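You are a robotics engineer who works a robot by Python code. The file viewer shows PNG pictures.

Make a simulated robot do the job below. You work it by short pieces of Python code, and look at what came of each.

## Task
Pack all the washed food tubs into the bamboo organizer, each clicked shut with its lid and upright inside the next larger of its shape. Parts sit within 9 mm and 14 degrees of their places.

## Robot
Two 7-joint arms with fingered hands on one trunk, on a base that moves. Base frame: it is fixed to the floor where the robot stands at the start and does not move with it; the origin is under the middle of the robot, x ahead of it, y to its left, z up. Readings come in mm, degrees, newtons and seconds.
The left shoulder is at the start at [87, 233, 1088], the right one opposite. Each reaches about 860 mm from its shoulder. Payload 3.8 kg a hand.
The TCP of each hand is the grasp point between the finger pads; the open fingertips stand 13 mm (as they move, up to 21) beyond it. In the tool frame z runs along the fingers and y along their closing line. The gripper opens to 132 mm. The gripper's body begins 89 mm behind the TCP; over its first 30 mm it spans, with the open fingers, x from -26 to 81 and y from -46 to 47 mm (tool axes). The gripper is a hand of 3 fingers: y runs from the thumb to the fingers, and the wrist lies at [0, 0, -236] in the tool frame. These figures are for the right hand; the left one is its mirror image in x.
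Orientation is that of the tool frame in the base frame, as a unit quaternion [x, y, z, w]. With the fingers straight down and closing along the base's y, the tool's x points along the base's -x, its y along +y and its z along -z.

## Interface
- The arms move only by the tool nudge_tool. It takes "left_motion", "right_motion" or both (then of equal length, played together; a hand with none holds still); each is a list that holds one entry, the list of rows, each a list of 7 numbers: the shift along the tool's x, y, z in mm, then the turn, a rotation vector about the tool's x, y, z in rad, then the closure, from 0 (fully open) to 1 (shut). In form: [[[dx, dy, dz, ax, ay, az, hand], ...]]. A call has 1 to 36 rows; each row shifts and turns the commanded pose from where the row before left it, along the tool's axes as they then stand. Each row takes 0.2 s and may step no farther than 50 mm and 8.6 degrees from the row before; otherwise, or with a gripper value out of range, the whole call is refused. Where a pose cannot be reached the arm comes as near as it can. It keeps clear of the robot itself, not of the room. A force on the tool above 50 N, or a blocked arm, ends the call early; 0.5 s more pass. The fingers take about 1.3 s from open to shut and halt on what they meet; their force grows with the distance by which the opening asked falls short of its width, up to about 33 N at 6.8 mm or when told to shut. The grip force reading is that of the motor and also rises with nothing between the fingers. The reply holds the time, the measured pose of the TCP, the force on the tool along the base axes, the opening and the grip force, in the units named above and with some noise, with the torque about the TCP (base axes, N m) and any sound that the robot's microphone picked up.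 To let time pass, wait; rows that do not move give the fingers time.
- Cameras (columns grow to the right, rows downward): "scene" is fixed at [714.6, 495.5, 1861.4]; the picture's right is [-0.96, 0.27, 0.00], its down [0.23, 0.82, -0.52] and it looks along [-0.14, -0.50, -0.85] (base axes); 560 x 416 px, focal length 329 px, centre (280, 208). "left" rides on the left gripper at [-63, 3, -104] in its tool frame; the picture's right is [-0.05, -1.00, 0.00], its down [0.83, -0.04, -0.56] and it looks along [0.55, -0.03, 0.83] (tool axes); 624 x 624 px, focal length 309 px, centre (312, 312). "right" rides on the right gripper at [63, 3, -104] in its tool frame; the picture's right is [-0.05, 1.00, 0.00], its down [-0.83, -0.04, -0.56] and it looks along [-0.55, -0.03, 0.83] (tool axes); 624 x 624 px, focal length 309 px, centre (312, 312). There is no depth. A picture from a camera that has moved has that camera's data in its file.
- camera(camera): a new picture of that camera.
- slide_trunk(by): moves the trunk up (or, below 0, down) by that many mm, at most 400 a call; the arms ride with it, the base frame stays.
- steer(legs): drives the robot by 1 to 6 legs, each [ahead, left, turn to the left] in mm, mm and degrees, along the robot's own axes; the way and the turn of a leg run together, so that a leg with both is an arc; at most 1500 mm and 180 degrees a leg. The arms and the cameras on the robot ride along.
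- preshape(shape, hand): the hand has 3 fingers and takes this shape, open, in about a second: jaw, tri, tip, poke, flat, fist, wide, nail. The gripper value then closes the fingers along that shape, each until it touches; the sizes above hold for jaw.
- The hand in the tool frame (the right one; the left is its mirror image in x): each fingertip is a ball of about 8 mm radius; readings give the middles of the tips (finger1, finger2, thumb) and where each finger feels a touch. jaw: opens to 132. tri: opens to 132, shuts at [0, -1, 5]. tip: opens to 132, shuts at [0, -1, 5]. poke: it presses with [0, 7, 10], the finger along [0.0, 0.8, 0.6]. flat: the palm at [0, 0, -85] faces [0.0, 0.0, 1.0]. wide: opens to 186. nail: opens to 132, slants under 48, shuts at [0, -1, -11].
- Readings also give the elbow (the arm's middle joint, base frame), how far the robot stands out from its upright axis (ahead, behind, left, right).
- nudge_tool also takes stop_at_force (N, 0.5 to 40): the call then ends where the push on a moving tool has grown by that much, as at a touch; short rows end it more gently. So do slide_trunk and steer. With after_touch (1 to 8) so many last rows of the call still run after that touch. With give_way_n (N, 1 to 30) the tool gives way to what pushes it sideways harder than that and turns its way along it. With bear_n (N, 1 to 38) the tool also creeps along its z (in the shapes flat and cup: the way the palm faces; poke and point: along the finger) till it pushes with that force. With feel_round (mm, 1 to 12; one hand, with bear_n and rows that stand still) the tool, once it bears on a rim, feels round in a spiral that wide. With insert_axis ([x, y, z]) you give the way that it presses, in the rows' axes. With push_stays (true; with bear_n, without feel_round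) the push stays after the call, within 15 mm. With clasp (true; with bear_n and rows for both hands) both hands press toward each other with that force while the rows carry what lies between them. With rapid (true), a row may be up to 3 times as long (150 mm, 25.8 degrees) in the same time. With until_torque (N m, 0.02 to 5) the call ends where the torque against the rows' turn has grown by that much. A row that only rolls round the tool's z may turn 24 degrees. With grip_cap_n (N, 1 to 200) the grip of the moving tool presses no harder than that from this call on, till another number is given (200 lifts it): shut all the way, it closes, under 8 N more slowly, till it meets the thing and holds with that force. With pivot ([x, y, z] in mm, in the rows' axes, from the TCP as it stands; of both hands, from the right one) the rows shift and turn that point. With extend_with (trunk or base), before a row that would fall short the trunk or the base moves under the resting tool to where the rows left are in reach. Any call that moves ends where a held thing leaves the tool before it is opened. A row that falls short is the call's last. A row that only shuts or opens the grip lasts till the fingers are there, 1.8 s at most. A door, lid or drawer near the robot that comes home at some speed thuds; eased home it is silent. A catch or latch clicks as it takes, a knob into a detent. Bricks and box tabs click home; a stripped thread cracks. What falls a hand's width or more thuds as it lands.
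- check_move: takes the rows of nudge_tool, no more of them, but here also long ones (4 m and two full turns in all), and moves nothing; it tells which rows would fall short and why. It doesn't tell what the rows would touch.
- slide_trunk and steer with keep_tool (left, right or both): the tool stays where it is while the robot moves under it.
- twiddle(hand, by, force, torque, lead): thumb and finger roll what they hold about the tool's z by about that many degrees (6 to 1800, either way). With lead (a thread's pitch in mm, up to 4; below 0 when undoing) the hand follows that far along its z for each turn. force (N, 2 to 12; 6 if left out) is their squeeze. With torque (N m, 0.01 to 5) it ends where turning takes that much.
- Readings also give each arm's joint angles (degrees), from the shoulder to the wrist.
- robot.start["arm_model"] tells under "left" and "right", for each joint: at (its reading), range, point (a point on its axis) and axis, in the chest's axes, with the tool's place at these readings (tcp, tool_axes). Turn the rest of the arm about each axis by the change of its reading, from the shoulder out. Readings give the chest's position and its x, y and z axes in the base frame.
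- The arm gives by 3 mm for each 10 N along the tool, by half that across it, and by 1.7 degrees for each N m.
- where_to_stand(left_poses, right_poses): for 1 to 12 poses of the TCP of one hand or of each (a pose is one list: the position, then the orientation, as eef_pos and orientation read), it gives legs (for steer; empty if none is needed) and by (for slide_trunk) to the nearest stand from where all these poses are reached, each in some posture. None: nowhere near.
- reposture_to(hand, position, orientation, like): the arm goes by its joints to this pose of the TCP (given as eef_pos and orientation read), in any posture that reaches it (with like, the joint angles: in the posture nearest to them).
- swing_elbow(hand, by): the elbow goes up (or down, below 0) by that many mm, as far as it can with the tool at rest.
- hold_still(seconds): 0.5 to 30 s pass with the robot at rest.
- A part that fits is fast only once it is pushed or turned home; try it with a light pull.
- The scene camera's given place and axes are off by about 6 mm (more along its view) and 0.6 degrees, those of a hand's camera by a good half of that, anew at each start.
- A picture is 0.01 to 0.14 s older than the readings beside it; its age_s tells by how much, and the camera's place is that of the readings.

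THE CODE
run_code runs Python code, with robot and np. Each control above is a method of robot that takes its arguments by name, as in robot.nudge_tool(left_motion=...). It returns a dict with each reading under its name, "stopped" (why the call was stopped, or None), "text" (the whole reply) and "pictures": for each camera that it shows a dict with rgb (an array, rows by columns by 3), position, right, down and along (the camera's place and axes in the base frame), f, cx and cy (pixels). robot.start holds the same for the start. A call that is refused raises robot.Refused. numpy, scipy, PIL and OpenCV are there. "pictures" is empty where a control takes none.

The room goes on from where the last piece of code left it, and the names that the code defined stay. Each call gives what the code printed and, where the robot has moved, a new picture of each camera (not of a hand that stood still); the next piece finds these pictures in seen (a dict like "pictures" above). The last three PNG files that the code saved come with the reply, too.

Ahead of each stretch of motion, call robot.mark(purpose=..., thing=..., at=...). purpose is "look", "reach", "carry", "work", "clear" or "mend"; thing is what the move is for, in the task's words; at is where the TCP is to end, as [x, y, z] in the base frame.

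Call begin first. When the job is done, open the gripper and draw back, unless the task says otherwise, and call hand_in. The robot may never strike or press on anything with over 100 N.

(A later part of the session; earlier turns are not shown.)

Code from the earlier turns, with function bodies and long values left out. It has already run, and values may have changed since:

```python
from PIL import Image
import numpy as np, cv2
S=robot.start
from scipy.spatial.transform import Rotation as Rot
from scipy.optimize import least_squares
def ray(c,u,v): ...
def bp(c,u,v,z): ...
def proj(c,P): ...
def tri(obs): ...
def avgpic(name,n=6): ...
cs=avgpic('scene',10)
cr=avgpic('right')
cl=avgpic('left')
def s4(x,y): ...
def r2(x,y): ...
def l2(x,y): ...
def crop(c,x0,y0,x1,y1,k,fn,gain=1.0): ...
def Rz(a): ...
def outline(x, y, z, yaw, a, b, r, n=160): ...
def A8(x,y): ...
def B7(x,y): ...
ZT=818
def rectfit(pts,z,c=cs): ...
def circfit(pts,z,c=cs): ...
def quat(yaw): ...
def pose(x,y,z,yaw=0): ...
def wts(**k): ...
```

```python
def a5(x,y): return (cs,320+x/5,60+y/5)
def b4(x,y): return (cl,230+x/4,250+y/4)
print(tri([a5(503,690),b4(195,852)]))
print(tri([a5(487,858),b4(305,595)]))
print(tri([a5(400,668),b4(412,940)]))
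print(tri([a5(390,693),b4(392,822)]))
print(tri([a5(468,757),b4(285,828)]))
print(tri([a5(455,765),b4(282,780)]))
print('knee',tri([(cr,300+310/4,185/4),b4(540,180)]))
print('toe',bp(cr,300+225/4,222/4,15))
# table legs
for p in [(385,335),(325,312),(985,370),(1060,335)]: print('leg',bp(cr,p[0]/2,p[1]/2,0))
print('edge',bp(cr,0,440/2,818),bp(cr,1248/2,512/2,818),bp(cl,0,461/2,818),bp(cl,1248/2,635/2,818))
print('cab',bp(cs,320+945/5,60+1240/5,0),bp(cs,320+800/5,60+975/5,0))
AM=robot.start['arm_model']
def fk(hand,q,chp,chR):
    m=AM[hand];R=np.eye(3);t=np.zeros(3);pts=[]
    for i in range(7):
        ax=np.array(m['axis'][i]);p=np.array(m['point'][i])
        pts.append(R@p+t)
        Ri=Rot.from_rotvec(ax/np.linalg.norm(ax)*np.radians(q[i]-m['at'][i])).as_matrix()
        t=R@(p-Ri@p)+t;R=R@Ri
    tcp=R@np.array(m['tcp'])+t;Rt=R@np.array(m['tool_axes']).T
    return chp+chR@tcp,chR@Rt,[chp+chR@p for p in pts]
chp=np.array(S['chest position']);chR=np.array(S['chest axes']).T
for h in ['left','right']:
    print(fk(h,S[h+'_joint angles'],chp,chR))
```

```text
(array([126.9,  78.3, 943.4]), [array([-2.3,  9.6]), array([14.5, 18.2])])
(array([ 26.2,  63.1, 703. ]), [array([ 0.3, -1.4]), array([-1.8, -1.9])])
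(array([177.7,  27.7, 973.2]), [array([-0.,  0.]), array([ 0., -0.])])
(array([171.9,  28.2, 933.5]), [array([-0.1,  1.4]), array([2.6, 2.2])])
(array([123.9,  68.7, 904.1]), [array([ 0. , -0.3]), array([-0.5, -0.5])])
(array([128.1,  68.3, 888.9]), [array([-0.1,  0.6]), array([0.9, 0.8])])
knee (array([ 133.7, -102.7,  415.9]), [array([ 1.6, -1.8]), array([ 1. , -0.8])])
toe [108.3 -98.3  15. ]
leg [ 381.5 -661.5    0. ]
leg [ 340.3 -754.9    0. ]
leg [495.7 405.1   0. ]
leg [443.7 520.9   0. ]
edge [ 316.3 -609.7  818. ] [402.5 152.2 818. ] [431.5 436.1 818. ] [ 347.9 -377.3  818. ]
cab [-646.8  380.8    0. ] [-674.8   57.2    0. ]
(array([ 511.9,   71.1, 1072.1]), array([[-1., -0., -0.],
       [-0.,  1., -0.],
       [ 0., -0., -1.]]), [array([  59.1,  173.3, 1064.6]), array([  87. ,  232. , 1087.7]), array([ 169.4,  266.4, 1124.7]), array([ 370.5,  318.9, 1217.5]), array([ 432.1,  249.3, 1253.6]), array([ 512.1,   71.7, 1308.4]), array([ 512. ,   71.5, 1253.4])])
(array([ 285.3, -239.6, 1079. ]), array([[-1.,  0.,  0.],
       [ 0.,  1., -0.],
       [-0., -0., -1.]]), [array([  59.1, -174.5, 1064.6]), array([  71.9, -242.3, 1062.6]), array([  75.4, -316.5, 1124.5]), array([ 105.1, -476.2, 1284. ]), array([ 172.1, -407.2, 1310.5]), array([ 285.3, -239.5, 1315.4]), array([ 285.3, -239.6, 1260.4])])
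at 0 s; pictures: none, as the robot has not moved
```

```python
TH=-6.2
def T2B(p): return Rz(TH)@np.array([p[0],p[1],p[2] if len(p)>2 else 0.])
def B2T(p): return Rz(-TH)@np.array([p[0],p[1],p[2] if len(p)>2 else 0.])
def Rtool(yaw): return Rz(yaw)@np.diag([-1.,1,-1])
def ik(hand,p,yaw,q0=None,base=(0,0,0)):
    # base: x,y,heading in base frame
    Rb=Rz(base[2]);cp=Rb@np.array([43.4,0.4,1073.6])+[base[0],base[1],0];cR=Rb@chR
    rg=np.array(AM[hand]['range']);q0=np.array(q0 if q0 is not None else AM[hand]['at'],float)
    Rt=Rtool(yaw)
    def f(q):
        t,R,_=fk(hand,q,cp,cR)
        return np.r_[t-p,300*Rot.from_matrix(R@Rt.T).as_rotvec(),0.01*(q-q0)]
    s=least_squares(f,np.clip(q0,rg[:,0]+2.1,rg[:,1]-2.1),bounds=(rg[:,0]+2,rg[:,1]-2))
    return s.x,np.linalg.norm(s.fun[:6]),fk(hand,s.x,cp,cR)[2][3]
for hand,yaws,sg in [('right',[0,45,90,-45,-90],-1),('left',[180,135,90,0,-90,-135],1)]:
    for p in [(630,sg*237,850),(600,sg*20,850),(280,sg*237,850),(450,-sg*150,900),(280,0,950),(320,sg*550,850)]:
        print(hand,p)
        for yw in yaws:
            q,e,el=ik(hand,np.array(p,float),yw)
            print('   ',yw,q,round(e,1),el)
print([ (z,bp(cs,300,392,z),bp(cs,400,378,z),bp(cs,410,412,z)) for z in (800,900,1000)])
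```

```text
right (630, -237, 850)
    0 [-64.  145.   89.2  82.5 -78.3  71.9 127. ] 71.1 [ 300.4 -436.6 1137.8]
    45 [-64.  145.   89.2  82.5 -78.3  71.9  82. ] 71.1 [ 300.4 -436.6 1137.8]
    90 [-64.  145.   89.2  82.5 -78.3  71.9  37. ] 71.1 [ 300.4 -436.6 1137.8]
    -45 [-64.  145.   89.   81.4 -77.3  71.8 170. ] 71.3 [ 300.4 -436.7 1137.7]
    -90 [-40.9 145.   42.2  75.6 -29.9  52.  170. ] 150.5 [ 286.5 -429.4 1193.7]
right (600, -20, 850)
    0 [-60.5 145.   90.  104.7 -81.4  60.3 150.4] 172.9 [ 300.  -433.3 1150.1]
    45 [-60.5 145.   90.  104.7 -81.4  60.3 105.4] 172.9 [ 300.  -433.3 1150.1]
    90 [-60.5 145.   90.  104.7 -81.3  60.3  60.4] 172.9 [ 300.  -433.3 1150.1]
    -45 [-55.3 145.   80.3  95.  -63.7  56.  170. ] 190.1 [ 298.4 -430.3 1162.8]
    -90 [-36.8 145.   42.5 100.  -16.8  28.4 170. ] 255.8 [ 282.  -426.3 1206.8]
right (280, -237, 850)
    0 [-63.  124.   89.7 142.  -82.7  76.  165.3] 22.5 [ 210.3 -509.6 1159.6]
    45 [-63.  124.   89.7 142.  -82.7  76.  120.4] 22.4 [ 210.4 -509.6 1159.6]
    90 [-63.  124.   89.7 142.  -82.7  76.   75.4] 22.5 [ 210.5 -509.5 1159.6]
    -45 [ 16.3 145.   -2.4 142.  -48.5  39.8 170. ] 58.5 [ 161.4 -428.1 1310.4]
    -90 [ 15.8 145.  -25.5 142.  -24.3  21.3 170. ] 123.0 [ 159.5 -437.7 1303.6]
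right (450, 150, 900)
    0 [-48.5 145.   89.8 123.7 -74.6  54.5 170. ] 240.0 [ 293.  -423.3 1190. ]
    45 [-48.7 145.   90.  124.2 -75.4  54.6 126.3] 240.0 [ 293.1 -423.3 1189.6]
    90 [-48.7 145.   90.  124.2 -75.4  54.6  81.3] 240.0 [ 293.1 -423.3 1189.6]
    -45 [-34.6 145.   65.8 113.6 -42.2  43.  170. ] 276.8 [ 278.7 -417.8 1223. ]
    -90 [-23.5 145.   41.2 133.6   7.    1.9 170. ] 319.7 [ 261.3 -418.8 1245.5]
right (280, 0, 950)
    0 [-19.5 145.   76.4 133.5 -50.2  62.4 170. ] 100.1 [ 247.3 -408.  1270.3]
    45 [-31.3 145.   90.  136.8 -59.   67.  138.5] 92.9 [ 268.3 -411.8 1243.8]
    90 [-31.3 145.   90.  136.8 -59.   67.   93.5] 92.9 [ 268.3 -411.8 1243.8]
    -45 [ 13.4 145.   31.6 136.8 -22.6  46.1 170. ] 170.6 [ 167.1 -414.6 1317.7]
    -90 [  5.4 145.   14.4 142.    3.8  21.1 170. ] 240.4 [ 192.9 -420.9 1300.7]
right (320, -550, 850)
    0 [-14.4  78.8  49.  109.8 -93.1  99.9  98.3] 0.0 [  25.4 -563.1 1036.9]
    45 [-14.8  79.   49.1 109.8 -92.9  99.6  53.3] 0.0 [  25.2 -563.2 1038.3]
    90 [-15.1  79.1  49.2 109.8 -92.8  99.3   8.3] 0.0 [  24.9 -563.3 1039.6]
    -45 [ 34.  138.9 -52.2 112.1 -44.9  44.7 121. ] 0.0 [ 107.5 -475.7 1283.3]
    -90 [ 25.6 142.3 -49.1 111.7 -36.3  40.9 159.6] 0.0 [ 126.4 -459.3 1295.6]
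left (630, 237, 850)
    180 [117.2  59.1 -92.   70.8 -76.1  80.3 125.4] 0.0 [ 373.3  384.3 1129.2]
    135 [115.   59.1 -87.9  70.8 -78.6  82.2  80.8] 0.0 [ 373.4  386.6 1120.7]
    90 [113.5  59.  -85.   70.8 -80.3  83.6  36.1] 0.0 [ 373.4  387.9 1114.8]
    0 [111.5  58.8 -81.3  70.8 -82.5  85.3 -53.7] 0.0 [ 373.5  389.4 1106.9]
    -90 [ 110.2   58.6  -79.    70.8  -83.9   86.4 -143.5] 0.0 [ 373.5  390.  1102. ]
    -135 [ 109.8   62.6  -79.2   86.6  -89.9   83.7 -170. ] 55.4 [ 362.   408.7 1106.6]
left (600, 20, 850)
    180 [124.6  34.3 -94.8  65.7 -72.7  78.8 145.2] 0.0 [ 409.5  245.1 1135.6]
    135 [121.6  34.4 -88.9  65.7 -77.5  82.  101.1] 0.0 [ 411.3  249.3 1121.4]
    90 [119.9  34.3 -85.6  65.7 -80.2  83.8  56.5] 0.0 [ 412.   251.  1113.3]
    0 [118.   34.1 -82.   65.7 -83.1  85.8 -33.2] 0.0 [ 412.7  252.5 1104.3]
    -90 [ 117.    34.   -80.1   65.7  -84.7   86.9 -123.1] 0.0 [ 413.   253.  1099.4]
    -135 [ 116.7   33.9  -79.4   65.7  -85.2   87.3 -168.1] 0.0 [ 413.   253.1 1097.7]
left (280, 237, 850)
    180 [ 162.3   81.9 -145.   142.   -75.8   55.9  159.2] 49.1 [ 243.4  462.3 1257.3]
    135 [ 162.3   81.9 -145.   142.   -75.8   55.8  114.2] 49.1 [ 243.4  462.3 1257.3]
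    90 [ 57.6  69.2 -16.4 142.  -84.7 113.   78.6] 46.4 [245.1 503.6 972.6]
    0 [ 57.6  69.2 -16.4 142.  -84.7 113.  -11.4] 46.4 [245.1 503.6 972.6]
    -90 [  57.6   69.2  -16.4  142.   -84.7  113.  -101.4] 46.4 [245.1 503.6 972.6]
    -135 [  57.6   69.2  -16.4  142.   -84.7  113.  -146.4] 46.4 [245.1 503.6 972.6]
left (450, -150, 900)
    180 [ 154.3   12.8 -117.7   74.5  -37.8   62.5  159.1] 0.0 [ 335.   100.2 1253. ]
    135 [139.4  17.5 -95.1  74.8 -63.6  76.3 126.1] 0.0 [ 378.8  134.7 1193.8]
    90 [133.6  17.7 -86.7  74.9 -71.8  82.4  83.7] 0.0 [ 389.5  141.3 1166.4]
    0 [128.7  17.  -79.5  74.8 -78.6  87.9  -4.9] 0.0 [ 395.8  144.1 1141.5]
    -90 [126.5  16.5 -76.2  74.8 -81.7  90.4 -94.4] 0.0 [ 397.8  144.4 1129.8]
    -135 [ 125.8   16.3  -75.2   74.8  -82.7   91.3 -139.3] 0.0 [ 398.3  144.4 1126. ]
left (280, 0, 950)
    180 [ 168.    42.7 -114.5  124.2  -40.6   53.7  170. ] 40.0 [ 290.7  254.  1343.8]
    135 [ 168.    42.7 -108.   129.9  -49.3   53.9  142. ] 0.0 [ 288.5  252.8 1345.9]
    90 [150.3  45.3 -89.7 130.  -60.8  68.8 108.8] 0.0 [ 346.8  275.9 1280.2]
    0 [134.   43.  -72.8 129.9 -67.8  83.8  26.2] 0.0 [ 386.5  278.7 1207.2]
    -90 [124.1  39.  -62.7 129.6 -71.5  94.2 -60. ] 0.0 [ 403.7  270.5 1155.1]
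    -135 [ 120.2   36.8  -58.6  129.5  -73.    98.8 -103.5] 0.0 [ 408.7  264.5 1132.3]
left (320, 550, 850)
    180 [ 110.3  130.2 -100.8  113.5  -78.5   72.9   94. ] 0.0 [  32.5  541.1 1167.9]
    135 [ 112.2  130.4 -102.2  113.5  -79.    73.6   49.2] 0.0 [  31.5  541.8 1164.7]
    90 [ 114.   130.5 -103.4  113.5  -79.5   74.3    4.3] 0.0 [  30.7  542.5 1161.7]
    0 [ 117.1  130.8 -105.5  113.4  -80.5   75.5  -85.5] 0.0 [  29.3  543.6 1156.3]
    -90 [ 141.6  134.1 -121.   115.1  -89.6   86.1 -170. ] 14.1 [  24.6  549.4 1107.5]
    -135 [  13.9  145.   -50.1  130.7 -110.1    7.6 -170. ] 103.4 [ 156.5  446.8 1297.6]
[(800, array([649.4, 471.8, 800. ]), array([362.6, 516.4, 800. ]), array([374. , 599.4, 800. ])), (900, array([655.6, 474. , 900. ]), array([395.7, 514.5, 900. ]), array([406. , 589.6, 900. ])), (1000, array([ 661.7,  476.2, 1000. ]), array([ 428.9,  512.5, 1000. ]), array([ 438.1,  579.9, 1000. ]))]
at 0 s; pictures: none, as the robot has not moved
```

```python
seed=[115,59,-88,70,-78,82,125]
for p in [(630,-237,850),(600,-20,850),(280,-237,850),(320,-237,850),(450,150,900),(280,0,950),(320,-550,850)]:
    print(p,ik('right',np.array(p,float),0,seed))
OB={'Lrx':(537,-556),'Lrs':(469,-648),'Lrm':(718,-659),'Lrl':(668,-334),'Lqs':(599,-656),'Lqm':(682,-499),'Lql':(508,196),'Lbs':(829,-269),'Lbm':(683,-147),'Lbl':(416,-468),
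'Trx':(535,-465),'Trs':(816,-386),'Trm':(532,334),'Trl':(821,-6),'Tqs':(626,-38),'Tqm':(856,137),'Tql':(705,291),'Tbs':(820,-150),'Tbm':(861,317),'Tbl':(686,104),'Or':(505,15),'Ob':(495,-125),'Oq':(480,-265)}
ys=list(range(-350,451,100))
print(ys)
for k,v in OB.items():
    row=''
    for hand,yw in [('right',TH),('left',180+TH)]:
        for yb in ys:
            b=T2B((215,yb));ok=True;mq=[]
            for z in (840,980):
                q,e,el=ik(hand,np.array([*v,z],float),yw,seed,(b[0],b[1],TH))
                ok&=e<1;mq.append(q[3])
            row+=('%4d'%min(mq) if ok else '   .')
        row+=' | '
    print(k.ljust(4),str(B2T(v)[:2].round()).ljust(14),row)
```

```text
(630, -237, 850) (array([115.2,  59.2, -88.2,  70.8, -78.4,  82.1, 125.7]), np.float64(6.665055338589416e-05), array([ 373.2, -386.2, 1121.5]))
(600, -20, 850) (array([121.1,  34.6, -88.1,  65.9, -78.2,  82.4, 146.2]), np.float64(0.0007948900366544782), array([ 411.5, -249.9, 1119.5]))
(280, -237, 850) (array([ 162.2,   82.3, -145. ,  142. ,  -75.9,   56.1,  159. ]), np.float64(49.1244019086271), array([ 242.4, -463.1, 1256.3]))
(320, -237, 850) (array([ 162.4,   82. , -145. ,  142. ,  -80. ,   54.8,  161.5]), np.float64(17.66575798564806), array([ 243. , -461.9, 1257.4]))
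(450, 150, 900) (array([141.5,  17.5, -98.3,  75.1, -60.4,  74.1, 170. ]), np.float64(0.00455347698784185), array([ 374.3, -131.5, 1203.6]))
(280, 0, 950) (array([ 168. ,   42.8, -114.5,  124.3,  -40.7,   53.7,  170. ]), np.float64(40.001950404311515), array([ 290.8, -254.2, 1343.9]))
(320, -550, 850) (array([108.9, 130.2, -99.9, 113.4, -78. ,  72.5,  93.8]), np.float64(0.002755160857741551), array([  33.1, -540. , 1170.1]))
[-350, -250, -150, -50, 50, 150, 250, 350, 450]
Lrx  [ 594. -495.]   127 129 125 115  99  77  40   .   . |   86  57   .   .   .   .   .   .   . | 
Lrs  [ 536. -594.]     . 135 124 108  87  55   .   .   . |    .   .   .   .   .   .   .   .   . | 
Lrm  [ 785. -578.]    84  82  72  54   .   .   .   .   . |    .   .   .   .   .   .   .   .   . | 
Lrl  [ 700. -260.]    75  92 102 106 105  97  84  62   . |  101  89  70  36   .   .   .   .   . | 
Lqs  [ 666. -587.]   114 111 102  87  63   .   .   .   . |   36   .   .   .   .   .   .   .   . | 
Lqm  [ 732. -422.]    91  98  98  93  82  62   .   .   . |   70  39   .   .   .   .   .   .   . | 
Lql  [484. 250.]       .   .   .   .   .   .   .   .   . |  104 123   .   .   .   .   .   .   . | 
Lbs  [ 853. -178.]     .   .  42  56  61  57  44   .   . |   59  50  18   .   .   .   .   .   . | 
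Lbm  [695. -72.]       .  53  79  95 104 108 105  97  83 |  107 107 101  88  69  30   .   .   . | 
Lbl  [ 464. -420.]     .   .   .   . 130 112  89  55   . |    .   .   .   .   .   .   .   .   . | 
Trx  [ 582. -405.]   121 130 131 127 116  99  77  38   . |  106  86  56   .   .   .   .   .   . | 
Trs  [ 853. -296.]     .  46  58  61  56  40   .   .   . |   47   .   .   .   .   .   .   .   . | 
Trm  [493. 390.]       .   .   .   .   .   .   .   .   . |   64  94 115 131   .   .   .   .   . | 
Trl  [817.  83.]       .   .   .   .  47  65  73  74  68 |   60  71  74  71  60  36   .   .   . | 
Tqs  [626.  30.]       .  25  71  93 109 119 123 120 112 |  116 122 122 116 103  85  58   .   . | 
Tqm  [836. 229.]       .   .   .   .   .   .  50  63  67 |    .  42  60  67  66  59  39   .   . | 
Tql  [669. 365.]       .   .   .   .   .  47  77  95 107 |   24  69  90 104 112 113 109 100  83 | 
Tbs  [831. -61.]       .   .   .  50  64  69  67  58  34 |   68  69  62  45   .   .   .   .   . | 
Tbm  [822. 408.]       .   .   .   .   .   .   .  36  60 |    .   .   .  54  67  72  71  62  42 | 
Tbl  [671. 177.]       .   .   .  40  74  93 106 112 113 |   88 102 111 113 110 101  85  62   . | 
Or   [500.  69.]       .   .   .   .   .   .   .   .   . |  133   .   .   .   .   .   .   .   . | 
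Ob   [506. -71.]       .   .   .   .   .   .   . 132 117 |    .   .   .   .   .   .   .   .   . | 
Oq   [ 506. -212.]     .   .   .   .   .   . 126 109  86 |    .   .   .   .   .   .   .   .   . |
at 0 s; pictures: none, as the robot has not moved
```

```python
import time
# table of right-arm reach in the robot frame, polar about the shoulder, camera toward the shoulder + 30 deg
sh=np.array([75,-237.])
dirs=list(range(-110,71,10));rs=[240,270,300,350,400,450,500,550,580,600,615]
print('     ',rs)
for d in dirs:
    row='';row2=''
    for r in rs:
        p=sh+r*np.array([np.cos(np.radians(d)),np.sin(np.radians(d))])
        q,e,el=ik('right',np.array([*p,840.]),d+30,seed)
        ok=e<1
        w=robot.where_to_stand(right_poses=[pose(p[0]-2,p[1]-1,840,d+30),pose(p[0]-2,p[1]-1,980,d+30)])
        row+=('%5d'%q[1] if ok else '    .');row2+=(' Y' if (w['legs']==[] and w['by']==0) else ' .')
    print('%4d'%d,row,row2)
```

```text
[240, 270, 300, 350, 400, 450, 500, 550, 580, 600, 615]
-110     .    .  144  144  144  144  144    .    .    .    .  Y Y Y Y Y Y . . . . .
-100     .    .    .    .  144  144  144  144  144  106  102  Y Y Y Y Y Y . . . . .
 -90     .    .    .    .    .  144  144  144  139  115  107  Y Y Y Y Y Y . . . . .
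 -80     .    .    .    .    .  144  142  134  127  120  108  . Y Y Y Y Y . . . . .
 -70     .    .    .    .  144  139  132  123  116  110  104  Y Y Y Y Y Y . . . . .
 -60     .    .    .  142  136  130  123  115  108  103   98  Y Y Y Y Y Y . . . . .
 -50     .  140  137  132  127  121  114  106  100   95   90  Y Y Y Y Y Y . . . . .
 -40     .  130  128  123  118  112  105   97   91   87   82  Y Y Y Y Y Y . . . . .
 -30     .  121  118  113  108  102   96   88   82   78   73  Y Y Y Y Y Y . . . . .
 -20     .  111  108  104   99   93   86   79   73   68   64  Y Y Y Y Y Y . . . . .
 -10     .   99   98   94   89   83   77   69   63   59   54  Y Y Y Y Y Y . . . . .
   0     .   86   88   84   79   73   67   59   54   49   45  Y Y Y Y Y Y . . . . .
  10     .   72   78   74   69   63   57   49   44   39   35  Y Y Y Y Y Y . . . . .
  20     .   60   68   64   59   53   47   39   34   29   25  Y Y Y Y Y Y . . . . .
  30     .   50   58   53   49   43   37   29   24   19   15  . Y Y Y Y Y . . . . .
  40     .   42   47   43   38   33   27   19   14    9    5  . Y Y Y Y Y . . . . .
  50     .   37   37   33   28   23   17    9    4    0   -4  . . . Y Y Y . . . . .
  60     .   29   27   23   18   13    7    0   -5  -10  -15  . . . Y Y Y . . . . .
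  70     .   19   17   13    8    3   -2  -10  -15  -20    .  . . . . Y Y . . . . .
at 0 s; pictures: scene
```

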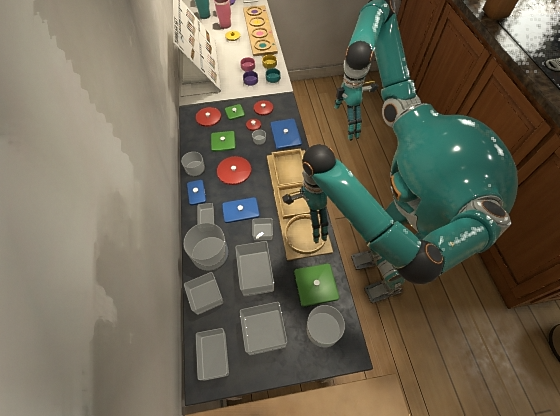

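```python
def rows_between(p0,R0,wps,g):
    # wps: list of (pos,R[,grip]); one row each
    rows=[]
    for w in wps:
        p,R=np.array(w[0],float),w[1]
        d=R0.T@(p-p0);rv=Rot.from_matrix(R0.T@R).as_rotvec()
        rows.append([*map(float,d),*map(float,rv),float(w[2] if len(w)>2 else g)]);p0,R0=p,R
    return rows
def cur(st,h): return np.array(st[h+'_eef_pos']),Rot.from_quat(st[h+'_orientation']).as_matrix()
p0,R0=cur(S,'left')
for r in (500,550,580,600,615):
    print(r,robot.check_move(left_motion=rows_between(p0,R0,[((75+r,237,840),Rtool(90))],0))['text'])
for p in [(476,-179,900),(400,-150,900),(350,-100,900),(300,0,900),(200,700,840),(300,650,840),(400,700,840),(250,450,1080)]:
    print(p,robot.check_move(left_motion=rows_between(p0,R0,[(p,Rtool(90))],0))['text'])
p0,R0=cur(S,'right')
for p in [(600,-237,900),(450,-500,900),(500,-350,950),(400,-400,950)]:
    print('R',p,robot.check_move(right_motion=rows_between(p0,R0,[(p,Rtool(0))],0))['text'])
```

```text
Traceback (most recent call last):
  File "code9", line 13, in <module>
    print(r,robot.check_move(left_motion=rows_between(p0,R0,[((75+r,237,840),Rtool(90))],0))['text'])
            ~~~~~~~~~~~~~~~~^^^^^^^^^^^^^^^^^^^^^^^^^^^^^^^^^^^^^^^^^^^^^^^^^^^^^^^^^^^^^^^^
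Refused: a row must be a list of 7 entries
at 0 s; pictures: none, as the robot has not moved
```

```python
p0,R0=cur(S,'left')
for r in (500,550,580,600,615):
    print(r,robot.check_move(left_motion=[rows_between(p0,R0,[((75+r,237,840),Rtool(90))],0)])['text'])
for p in [(476,-179,900),(400,-150,900),(350,-100,900),(300,0,900),(200,700,840),(300,650,840),(400,700,840),(250,450,1080)]:
    print(p,robot.check_move(left_motion=[rows_between(p0,R0,[(p,Rtool(90))],0)])['text'])
p0,R0=cur(S,'right')
for p in [(600,-237,900),(450,-500,900),(500,-350,950),(400,-400,950)]:
    print('R',p,robot.check_move(right_motion=[rows_between(p0,R0,[(p,Rtool(0))],0)])['text'])
```

```text
500 every row is in reach
left fingertips at the last pose, as now bent (base frame): [[500.0, 250.0, 834.0], [500.0, 226.0, 834.0], [649.0, 238.0, 835.0]]
550 every row is in reach
left fingertips at the last pose, as now bent (base frame): [[550.0, 250.0, 834.0], [550.0, 226.0, 834.0], [699.0, 238.0, 835.0]]
580 every row is in reach
left fingertips at the last pose, as now bent (base frame): [[580.0, 250.0, 834.0], [580.0, 226.0, 834.0], [729.0, 238.0, 835.0]]
600 every row is in reach
left fingertips at the last pose, as now bent (base frame): [[600.0, 250.0, 834.0], [600.0, 226.0, 834.0], [749.0, 238.0, 835.0]]
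615 every row is in reach
left fingertips at the last pose, as now bent (base frame): [[615.0, 250.0, 834.0], [615.0, 226.0, 834.0], [764.0, 238.0, 835.0]]
(476, -179, 900) every row is in reach
left fingertips at the last pose, as now bent (base frame): [[401.0, -166.0, 895.0], [401.0, -190.0, 895.0], [550.0, -178.0, 896.0]]
(400, -150, 900) every row is in reach
left fingertips at the last pose, as now bent (base frame): [[325.0, -137.0, 895.0], [325.0, -161.0, 895.0], [474.0, -149.0, 896.0]]
(350, -100, 900) every row is in reach
left fingertips at the last pose, as now bent (base frame): [[275.0, -87.0, 895.0], [275.0, -111.0, 895.0], [424.0, -99.0, 896.0]]
(300, 0, 900) every row is in reach
left fingertips at the last pose, as now bent (base frame): [[225.0, 13.0, 895.0], [225.0, -11.0, 895.0], [374.0, 1.0, 895.0]]
(200, 700, 840) every row is in reach
left fingertips at the last pose, as now bent (base frame): [[125.0, 713.0, 833.0], [125.0, 689.0, 833.0], [274.0, 701.0, 834.0]]
(300, 650, 840) every row is in reach
left fingertips at the last pose, as now bent (base frame): [[225.0, 663.0, 833.0], [225.0, 639.0, 834.0], [374.0, 651.0, 834.0]]
(400, 700, 840) every row is in reach
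left fingertips at the last pose, as now bent (base frame): [[325.0, 713.0, 833.0], [325.0, 689.0, 833.0], [474.0, 701.0, 834.0]]
(250, 450, 1080) every row is in reach
left fingertips at the last pose, as now bent (base frame): [[175.0, 463.0, 1074.0], [175.0, 439.0, 1074.0], [324.0, 451.0, 1075.0]]
R (600, -237, 900) right hand would fall short: row 1 (row 1: joint 2 at its end (1 is at the shoulder); short by 69.0 mm and 0.0 degrees; another posture of the arm reaches the last pose; with extend_with the robot looks for a place from which the rows are in reach)
right fingertips at the last pose, as now bent (base frame): [[589.0, -163.0, 895.0], [613.0, -163.0, 895.0], [601.0, -312.0, 896.0]]
R (450, -500, 900) every row is in reach
right fingertips at the last pose, as now bent (base frame): [[439.0, -426.0, 894.0], [463.0, -426.0, 894.0], [451.0, -575.0, 895.0]]
R (500, -350, 950) every row is in reach
right fingertips at the last pose, as now bent (base frame): [[489.0, -276.0, 945.0], [513.0, -276.0, 945.0], [501.0, -425.0, 945.0]]
R (400, -400, 950) every row is in reach
right fingertips at the last pose, as now bent (base frame): [[389.0, -326.0, 945.0], [413.0, -326.0, 945.0], [401.0, -475.0, 945.0]]
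at 0 s; pictures: scene
```

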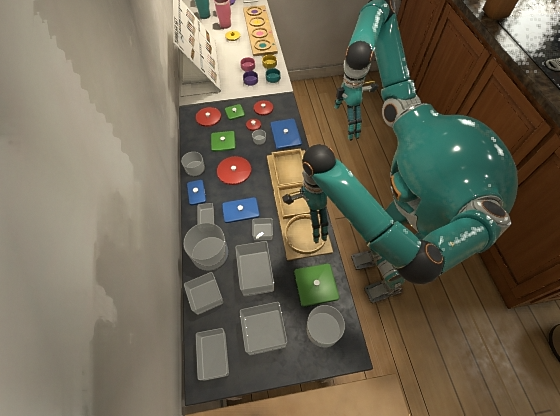

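```python
OPS={'R1':['Lrx','Trx','Trs'],'R2':['Lrs','Trs','Trm'],'R3':['Lrm','Trm','Trl'],'R4':['Lrl','Trl','Or'],
'Q1':['Lqs','Tqs','Tqm'],'Q2':['Lqm','Tqm','Tql'],'Q3':['Lql','Tql','Oq'],'B1':['Lbs','Tbs','Tbm'],'B2':['Lbm','Tbm','Tbl'],'B3':['Lbl','Tbl','Ob']}
def polar(k,st):
    p=B2T(OB[k]) if isinstance(k,str) else np.array(k)
    rel=(Rz(-st[2])@(p-[st[0],st[1],0]))[:2]-sh
    return np.hypot(*rel),np.degrees(np.arctan2(rel[1],rel[0]))
def feas(k,st,rmax=592):
    r,d=polar(k,st)
    if not 290<=r<=rmax: return False
    if -55<=d<=40: return True
    if 40<d<=62: return r>=380
    if -78<=d<-55: return r>=300+(-55-d)*7.5
    return False
for xb in (190,205):
  for h in (0,10,20,25,30,35):
    out={}
    for op,ks in OPS.items():
        y=[yb for yb in range(-400,501,10) if all(feas(k,(xb,yb,h)) for k in ks)]
        out[op]=(y[0],y[-1]) if y else None
    print(xb,h,out)
for st in [(195,0,25),(195,100,25),(195,250,25)]:
    print(st,{k:tuple(int(x) for x in polar(k,st)) for k in OB})
```

```text
190 0 {'R1': (-120, 10), 'R2': None, 'R3': None, 'R4': (110, 130), 'Q1': None, 'Q2': None, 'Q3': None, 'B1': None, 'B2': (450, 500), 'B3': (330, 370)}
190 10 {'R1': (-90, 140), 'R2': (50, 140), 'R3': None, 'R4': (60, 70), 'Q1': None, 'Q2': (190, 200), 'Q3': None, 'B1': None, 'B2': (340, 500), 'B3': None}
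190 20 {'R1': None, 'R2': None, 'R3': None, 'R4': (0, 20), 'Q1': None, 'Q2': (110, 210), 'Q3': None, 'B1': (260, 310), 'B2': (260, 500), 'B3': None}
190 25 {'R1': None, 'R2': None, 'R3': (0, 10), 'R4': (-100, -10), 'Q1': None, 'Q2': (70, 210), 'Q3': None, 'B1': (230, 320), 'B2': (230, 500), 'B3': None}
190 30 {'R1': None, 'R2': None, 'R3': (-20, 10), 'R4': (-140, -30), 'Q1': None, 'Q2': (30, 140), 'Q3': None, 'B1': (190, 330), 'B2': (190, 450), 'B3': None}
190 35 {'R1': None, 'R2': None, 'R3': None, 'R4': (-170, -50), 'Q1': None, 'Q2': (0, 10), 'Q3': None, 'B1': (160, 330), 'B2': (160, 220), 'B3': None}
205 0 {'R1': (-200, 90), 'R2': None, 'R3': None, 'R4': None, 'Q1': None, 'Q2': None, 'Q3': None, 'B1': None, 'B2': (410, 500), 'B3': (350, 370)}
205 10 {'R1': (-50, 180), 'R2': (80, 160), 'R3': None, 'R4': None, 'Q1': None, 'Q2': (160, 220), 'Q3': None, 'B1': None, 'B2': (320, 500), 'B3': None}
205 20 {'R1': None, 'R2': None, 'R3': (20, 20), 'R4': (-90, -90), 'Q1': (80, 100), 'Q2': (80, 230), 'Q3': None, 'B1': (240, 340), 'B2': (240, 500), 'B3': None}
205 25 {'R1': None, 'R2': None, 'R3': (0, 30), 'R4': (-120, -10), 'Q1': None, 'Q2': (50, 230), 'Q3': None, 'B1': (210, 350), 'B2': (210, 500), 'B3': None}
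205 30 {'R1': None, 'R2': None, 'R3': (-20, 20), 'R4': (-150, -40), 'Q1': None, 'Q2': (20, 120), 'Q3': None, 'B1': (180, 350), 'B2': (180, 270), 'B3': None}
205 35 {'R1': None, 'R2': None, 'R3': None, 'R4': (-180, -60), 'Q1': None, 'Q2': None, 'Q3': None, 'B1': (150, 350), 'B2': (150, 190), 'B3': None}
(195, 0, 25) {'Lrx': (387, -78), 'Lrs': (445, -92), 'Lrm': (577, -68), 'Lrl': (345, -37), 'Lqs': (505, -78), 'Lqm': (439, -57), 'Lql': (449, 49), 'Lbs': (490, -24), 'Lbm': (349, -6), 'Lbl': (257, -91), 'Trx': (311, -70), 'Trs': (502, -37), 'Trm': (587, 52), 'Trl': (525, 5), 'Tqs': (338, 13), 'Tqm': (627, 16), 'Tql': (628, 35), 'Tbs': (484, -10), 'Tbm': (748, 27), 'Tbl': (473, 24), 'Or': (287, 36), 'Ob': (181, 13), 'Oq': (145, -36)}
(195, 100, 25) {'Lrx': (471, -85), 'Lrs': (539, -96), 'Lrm': (649, -74), 'Lrl': (380, -52), 'Lqs': (588, -83), 'Lqm': (501, -67), 'Lql': (354, 45), 'Lbs': (499, -35), 'Lbm': (331, -23), 'Lbl': (352, -98), 'Trx': (388, -80), 'Trs': (533, -48), 'Trm': (490, 49), 'Trl': (483, -4), 'Tqs': (286, -1), 'Tqm': (566, 8), 'Tql': (543, 30), 'Tbs': (468, -22), 'Tbm': (672, 21), 'Tbl': (403, 15), 'Or': (205, 23), 'Ob': (143, -20), 'Oq': (192, -67)}
(195, 250, 25) {'Lrx': (607, -92), 'Lrs': (682, -100), 'Lrm': (770, -81), 'Lrl': (469, -69), 'Lqs': (721, -90), 'Lqm': (612, -77), 'Lql': (219, 31), 'Lbs': (547, -51), 'Lbm': (359, -47), 'Lbl': (497, -103), 'Trx': (519, -90), 'Trs': (609, -61), 'Trm': (347, 43), 'Trl': (453, -23), 'Tqs': (265, -33), 'Tqm': (499, -6), 'Tql': (427, 19), 'Tbs': (485, -40), 'Tbm': (571, 11), 'Tbl': (326, -5), 'Or': (137, -23), 'Ob': (198, -69), 'Oq': (312, -87)}
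at 0 s; pictures: none, as the robot has not moved
```

```python
STS=np.array([(x,y,h) for x in (80,120,160,200) for y in range(-300,451,25) for h in (-20,-10,0,10,20,30)],float)
def feasH(k,st,hand):
    if hand=='right': return feas(k,st,585)
    p=B2T(OB[k]);return feas([p[0],-p[1],0],(st[0],-st[1],-st[2]),585)
F={(k,h):np.array([feasH(k,s,h) for s in STS]) for k in OB for h in ('right','left')}
D=np.linalg.norm(STS[:,None,:2]-STS[None,:,:2],axis=2)+5*abs(STS[:,None,2]-STS[None,:,2]);D=np.where(D>0,D+300,0)
def plan(hands):
    chains=[['R1','R2','R3','R4'],['Q1','Q2','Q3'],['B1','B2','B3']]
    c0=np.linalg.norm(STS[:,:2],axis=1)+5*abs(STS[:,2]-6)
    best={(0,0,0):(c0,[[] for _ in STS])}
    for n in range(10):
        for key in [k for k in best if sum(k)==n]:
            for ci in range(3):
                if key[ci]>=len(chains[ci]): continue
                op=chains[ci][key[ci]]
                if n==0 and op!='R1': continue
                for h in hands:
                    c,paths=best[key]
                    for site in OPS[op]:
                        M=c[:,None]+D;a=M.argmin(0);c=np.where(F[site,h],M.min(0),1e9)
                        paths=[paths[a[j]]+[(op,h[0],site,j)] for j in range(len(STS))]
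                    nk=list(key);nk[ci]+=1;nk=tuple(nk)
                    if nk in best:
                        oc,opth=best[nk];m=c<oc
                        best[nk]=(np.where(m,c,oc),[paths[j] if m[j] else opth[j] for j in range(len(STS))])
                    else: best[nk]=(c,paths)
    c,paths=best[(4,3,3)];j=c.argmin();print(c[j]);last=None
    for op,h,site,s in paths[j]:
        if s!=last: print('\n',STS[s],end=': ');last=s
        print(op+h+':'+site,end=' ')
    print()
plan(['right']);plan(['right','left'])
```

```text
2003.6000936329383

 [200.  75.  10.]: R1r:Lrx R1r:Trx R1r:Trs R2r:Lrs R2r:Trs R2r:Trm 
 [200.   0.  20.]: R3r:Lrm 
 [200. 100.  20.]: R3r:Trm R3r:Trl Q1r:Lqs Q1r:Tqs Q1r:Tqm Q2r:Lqm Q2r:Tqm Q2r:Tql B1r:Lbs B1r:Tbs 
 [200. 275.  20.]: B1r:Tbm B2r:Lbm B2r:Tbm B2r:Tbl R4r:Lrl R4r:Trl 
 [ 80. 275.  10.]: R4r:Or Q3r:Lql Q3r:Tql Q3r:Oq B3r:Lbl B3r:Tbl B3r:Ob 
2003.6000936329383

 [200.  75.  10.]: R1r:Lrx R1r:Trx R1r:Trs R2r:Lrs R2r:Trs R2r:Trm 
 [200.   0.  20.]: R3r:Lrm 
 [200. 100.  20.]: R3r:Trm R3r:Trl Q1r:Lqs Q1r:Tqs Q1r:Tqm Q2r:Lqm Q2r:Tqm Q2r:Tql B1r:Lbs B1r:Tbs 
 [200. 275.  20.]: B1r:Tbm B2r:Lbm B2r:Tbm B2r:Tbl R4r:Lrl R4r:Trl 
 [ 80. 275.  10.]: R4r:Or Q3r:Lql Q3r:Tql Q3r:Oq B3r:Lbl B3r:Tbl B3r:Ob
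at 0 s; pictures: none, as the robot has not moved
```

```python
np.set_printoptions(precision=2,suppress=True,linewidth=160)
ps=[robot.camera(camera='right') for i in range(8)]
print(ps[0]['text'],ps[0].keys())
print(np.array([p['pictures']['right']['position'] for p in ps]))
print(np.array([p['pictures']['right']['along']*1000 for p in ps]))
a=np.array([p['pictures']['right']['rgb'] for p in ps],float);print(a.std(0).mean())
from scipy.interpolate import CubicSpline, PchipInterpolator
ST=dict(S)
def upd(r,show=True,h='right'):
    for k,v in r.items():
        if k not in('pictures',): ST[k]=v
    if show:
        p,R=cur(ST,h);yaw=np.degrees(np.arctan2(-R[0,1],R[1,1]))
        print('t',r.get('clock'),'stop:',r.get('stopped'),'| p',p,'yaw %.1f'%yaw,'tilt',np.degrees(R[:2,2]),'F',r.get(h+'_contact_force'),'T',r.get(h+'_torque'),'gap',r.get(h+'_finger_gap'),'grip',r.get(h+'_grip_force'))
        print('   q',r.get(h+'_joint angles'),'elb',r.get(h+'_elbow'),{k:v for k,v in r.items() if k not in S})
    return r
def yawof(R): return np.degrees(np.arctan2(-R[0,1],R[1,1]))
def leg_to(xt,yt,ht):
    x,y,h=ST['robot x, y, heading'];t=T2B((xt,yt));dth=ht+TH-h
    d=Rz(-h-dth/2)@(t-[x,y,0])/np.sinc(np.radians(dth)/2/np.pi)
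    return [float(d[0]),float(d[1]),float(dth)]
print(leg_to(200,70,11))
for st in [(200,75,10),(200,60,12),(200,50,14),(200,40,15),(200,30,17)]:
    print(st,{k:tuple(int(x) for x in polar(k,st)) for k in ['Lrx','Trx','Trs','Lrs','Trm','Lrm','Trl','Lqs','Tqs','Tqm','Lbs','Tbs']})
```

```text
taken dict_keys(['stopped', 'text', 'taken', 'pictures'])
[[ 223.1 -235.7 1183.5]
 [ 223.1 -235.7 1183.5]
 [ 223.1 -235.7 1183.5]
 [ 223.1 -235.7 1183.5]
 [ 223.1 -235.7 1183.5]
 [ 223.1 -235.7 1183.5]
 [ 223.1 -235.7 1183.5]
 [ 223.1 -235.7 1183.5]]
[[ 554.4  -27.7 -831.8]
 [ 554.4  -27.7 -831.8]
 [ 554.4  -27.7 -831.8]
 [ 554.4  -27.7 -831.8]
 [ 554.4  -27.7 -831.8]
 [ 554.4  -27.7 -831.8]
 [ 554.4  -27.7 -831.8]
 [ 554.4  -27.7 -831.8]]
1.8209762655473074
[210.5202537407685, 40.22463634445812, 4.8]
(200, 75, 10) {'Lrx': (447, -61), 'Trx': (372, -54), 'Trs': (558, -25), 'Lrs': (499, -73), 'Trm': (563, 61), 'Lrm': (638, -52), 'Trl': (551, 14), 'Lqs': (564, -61), 'Tqs': (357, 19), 'Tqm': (641, 25), 'Lbs': (539, -13), 'Tbs': (523, 0)}
(200, 60, 12) {'Lrx': (433, -63), 'Trx': (359, -55), 'Trs': (548, -26), 'Lrs': (486, -75), 'Trm': (571, 60), 'Lrm': (625, -54), 'Trl': (548, 13), 'Lqs': (551, -63), 'Tqs': (356, 19), 'Tqm': (641, 24), 'Lbs': (531, -14), 'Tbs': (517, -1)}
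(200, 50, 14) {'Lrx': (424, -65), 'Trx': (349, -57), 'Trs': (539, -28), 'Lrs': (478, -78), 'Trm': (574, 59), 'Lrm': (616, -56), 'Trl': (544, 12), 'Lqs': (542, -65), 'Tqs': (352, 18), 'Tqm': (639, 23), 'Lbs': (523, -15), 'Tbs': (511, -2)}
(200, 40, 15) {'Lrx': (416, -66), 'Trx': (341, -58), 'Trs': (534, -28), 'Lrs': (469, -79), 'Trm': (581, 59), 'Lrm': (608, -57), 'Trl': (544, 12), 'Lqs': (534, -66), 'Tqs': (354, 19), 'Tqm': (641, 23), 'Lbs': (519, -15), 'Tbs': (509, -2)}
(200, 30, 17) {'Lrx': (407, -68), 'Trx': (333, -60), 'Trs': (525, -30), 'Lrs': (462, -82), 'Trm': (584, 57), 'Lrm': (599, -59), 'Trl': (540, 11), 'Lqs': (525, -68), 'Tqs': (351, 18), 'Tqm': (638, 22), 'Lbs': (512, -17), 'Tbs': (503, -3)}
at 0 s; pictures: none, as the robot has not moved
```

```python
VIEWS=[]
def addview(name,tag,n=4):
    c=avgpic(name,n);c['name']=name;c['tag']=tag;c['st']=dict(ST);VIEWS.append(c);return len(VIEWS)-1
for n_,c in (('scene',cs),('right',cr),('left',cl)):
    c['name']=n_;c['tag']='start';c['st']=dict(ST);VIEWS.append(c)
robot.mark(purpose='reach',thing='lid of the smallest round tub',at=[537,-556,840])
r=upd(robot.steer(legs=[leg_to(200,65,11)]))
print(r['text'])
print(addview('right','stand1'),addview('left','stand1'),addview('scene','stand1',8))
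```

```text
t 2.2 stop: None | p [ 511.5 -172.2 1080.8] yaw 4.7 tilt [0.11 0.  ] F [0.1, 0.7, 0.6] T [0.02, -0.01, 0.03] gap 131.8 grip 0.0
   q [37.4, 132.1, 29.6, 126.9, -35.1, 91.4, 146.0] elb [348.1, -422.4, 1283.9] {}
clock: 2.2
left_eef_pos: [711.7, 155.9, 1072.8]
left_orientation: [-0.041, 0.999, -0.001, 0.0]
left_contact_force: [-1.1, -0.4, 0.0]
left_torque: [-0.02, -0.01, 0.01]
left_finger_gap: 131.8
left_grip_force: 0.1
left_shape: jaw
left_fingertips: [[-11.2, 74.1, 4.8], [12.4, 74.0, 4.7], [0.0, -75.1, 4.2]]
left_joint angles: [134.9, 50.8, -72.1, 82.6, -68.6, 105.6, -24.2]
left_elbow: [554.4, 392.3, 1219.2]
right_eef_pos: [511.5, -172.2, 1080.8]
right_orientation: [-0.041, 0.999, 0.0, 0.001]
right_contact_force: [0.1, 0.7, 0.6]
right_torque: [0.02, -0.01, 0.03]
right_finger_gap: 131.8
right_grip_force: 0.0
right_shape: jaw
right_fingertips: [[12.8, 73.8, 4.7], [-11.9, 73.5, 4.9], [0.2, -75.1, 3.7]]
right_joint angles: [37.4, 132.1, 29.6, 126.9, -35.1, 91.4, 146.0]
right_elbow: [348.1, -422.4, 1283.9]
trunk travel left (down, up): [-375.0, 107.0]
robot x, y, heading: [204.8, 44.9, 4.5]
stands out: [599.0, 280.0, 387.0, 551.0]
chest position: [248.9, 47.0, 1074.3]
chest axes: [[0.8901, 0.0723, -0.4499], [-0.0809, 0.9967, 0.0001], [0.4484, 0.0363, 0.8931]]
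3 4 5
at 2 s; pictures: scene, right, left
```

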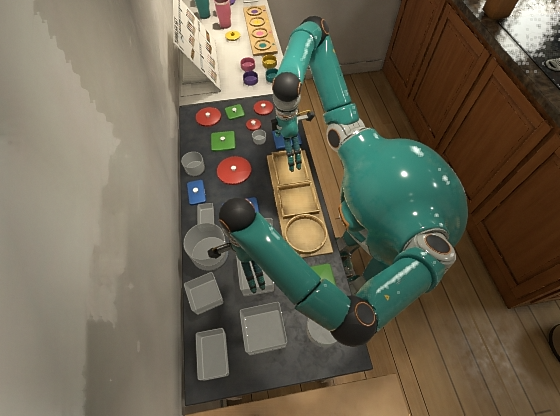

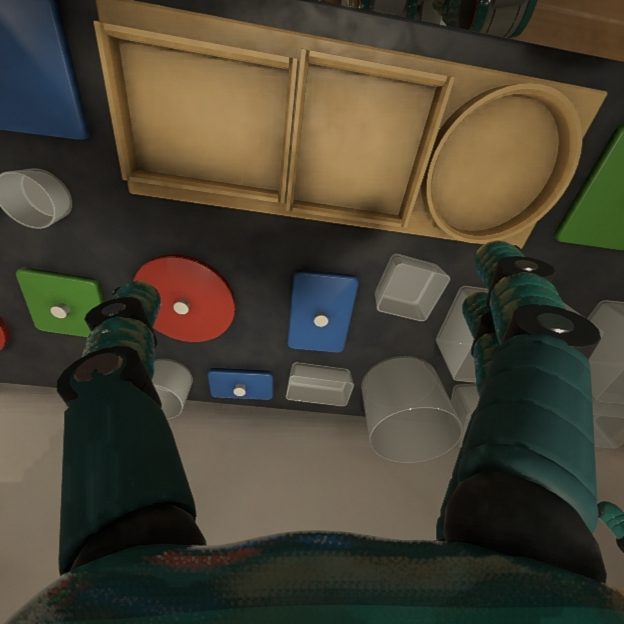

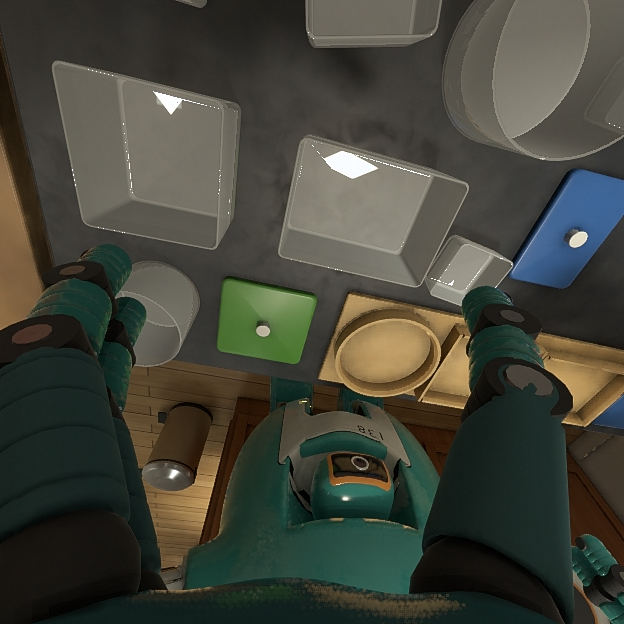

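```python
crop(VIEWS[3],0,0,624,480,3,'a.png',1.6)
crop(VIEWS[4],0,0,624,440,3,'b.png',1.4)
crop(VIEWS[3],190,240,470,470,6,'c.png',1.7)
```

```text
at 2 s; pictures: a.png, b.png, c.png
```

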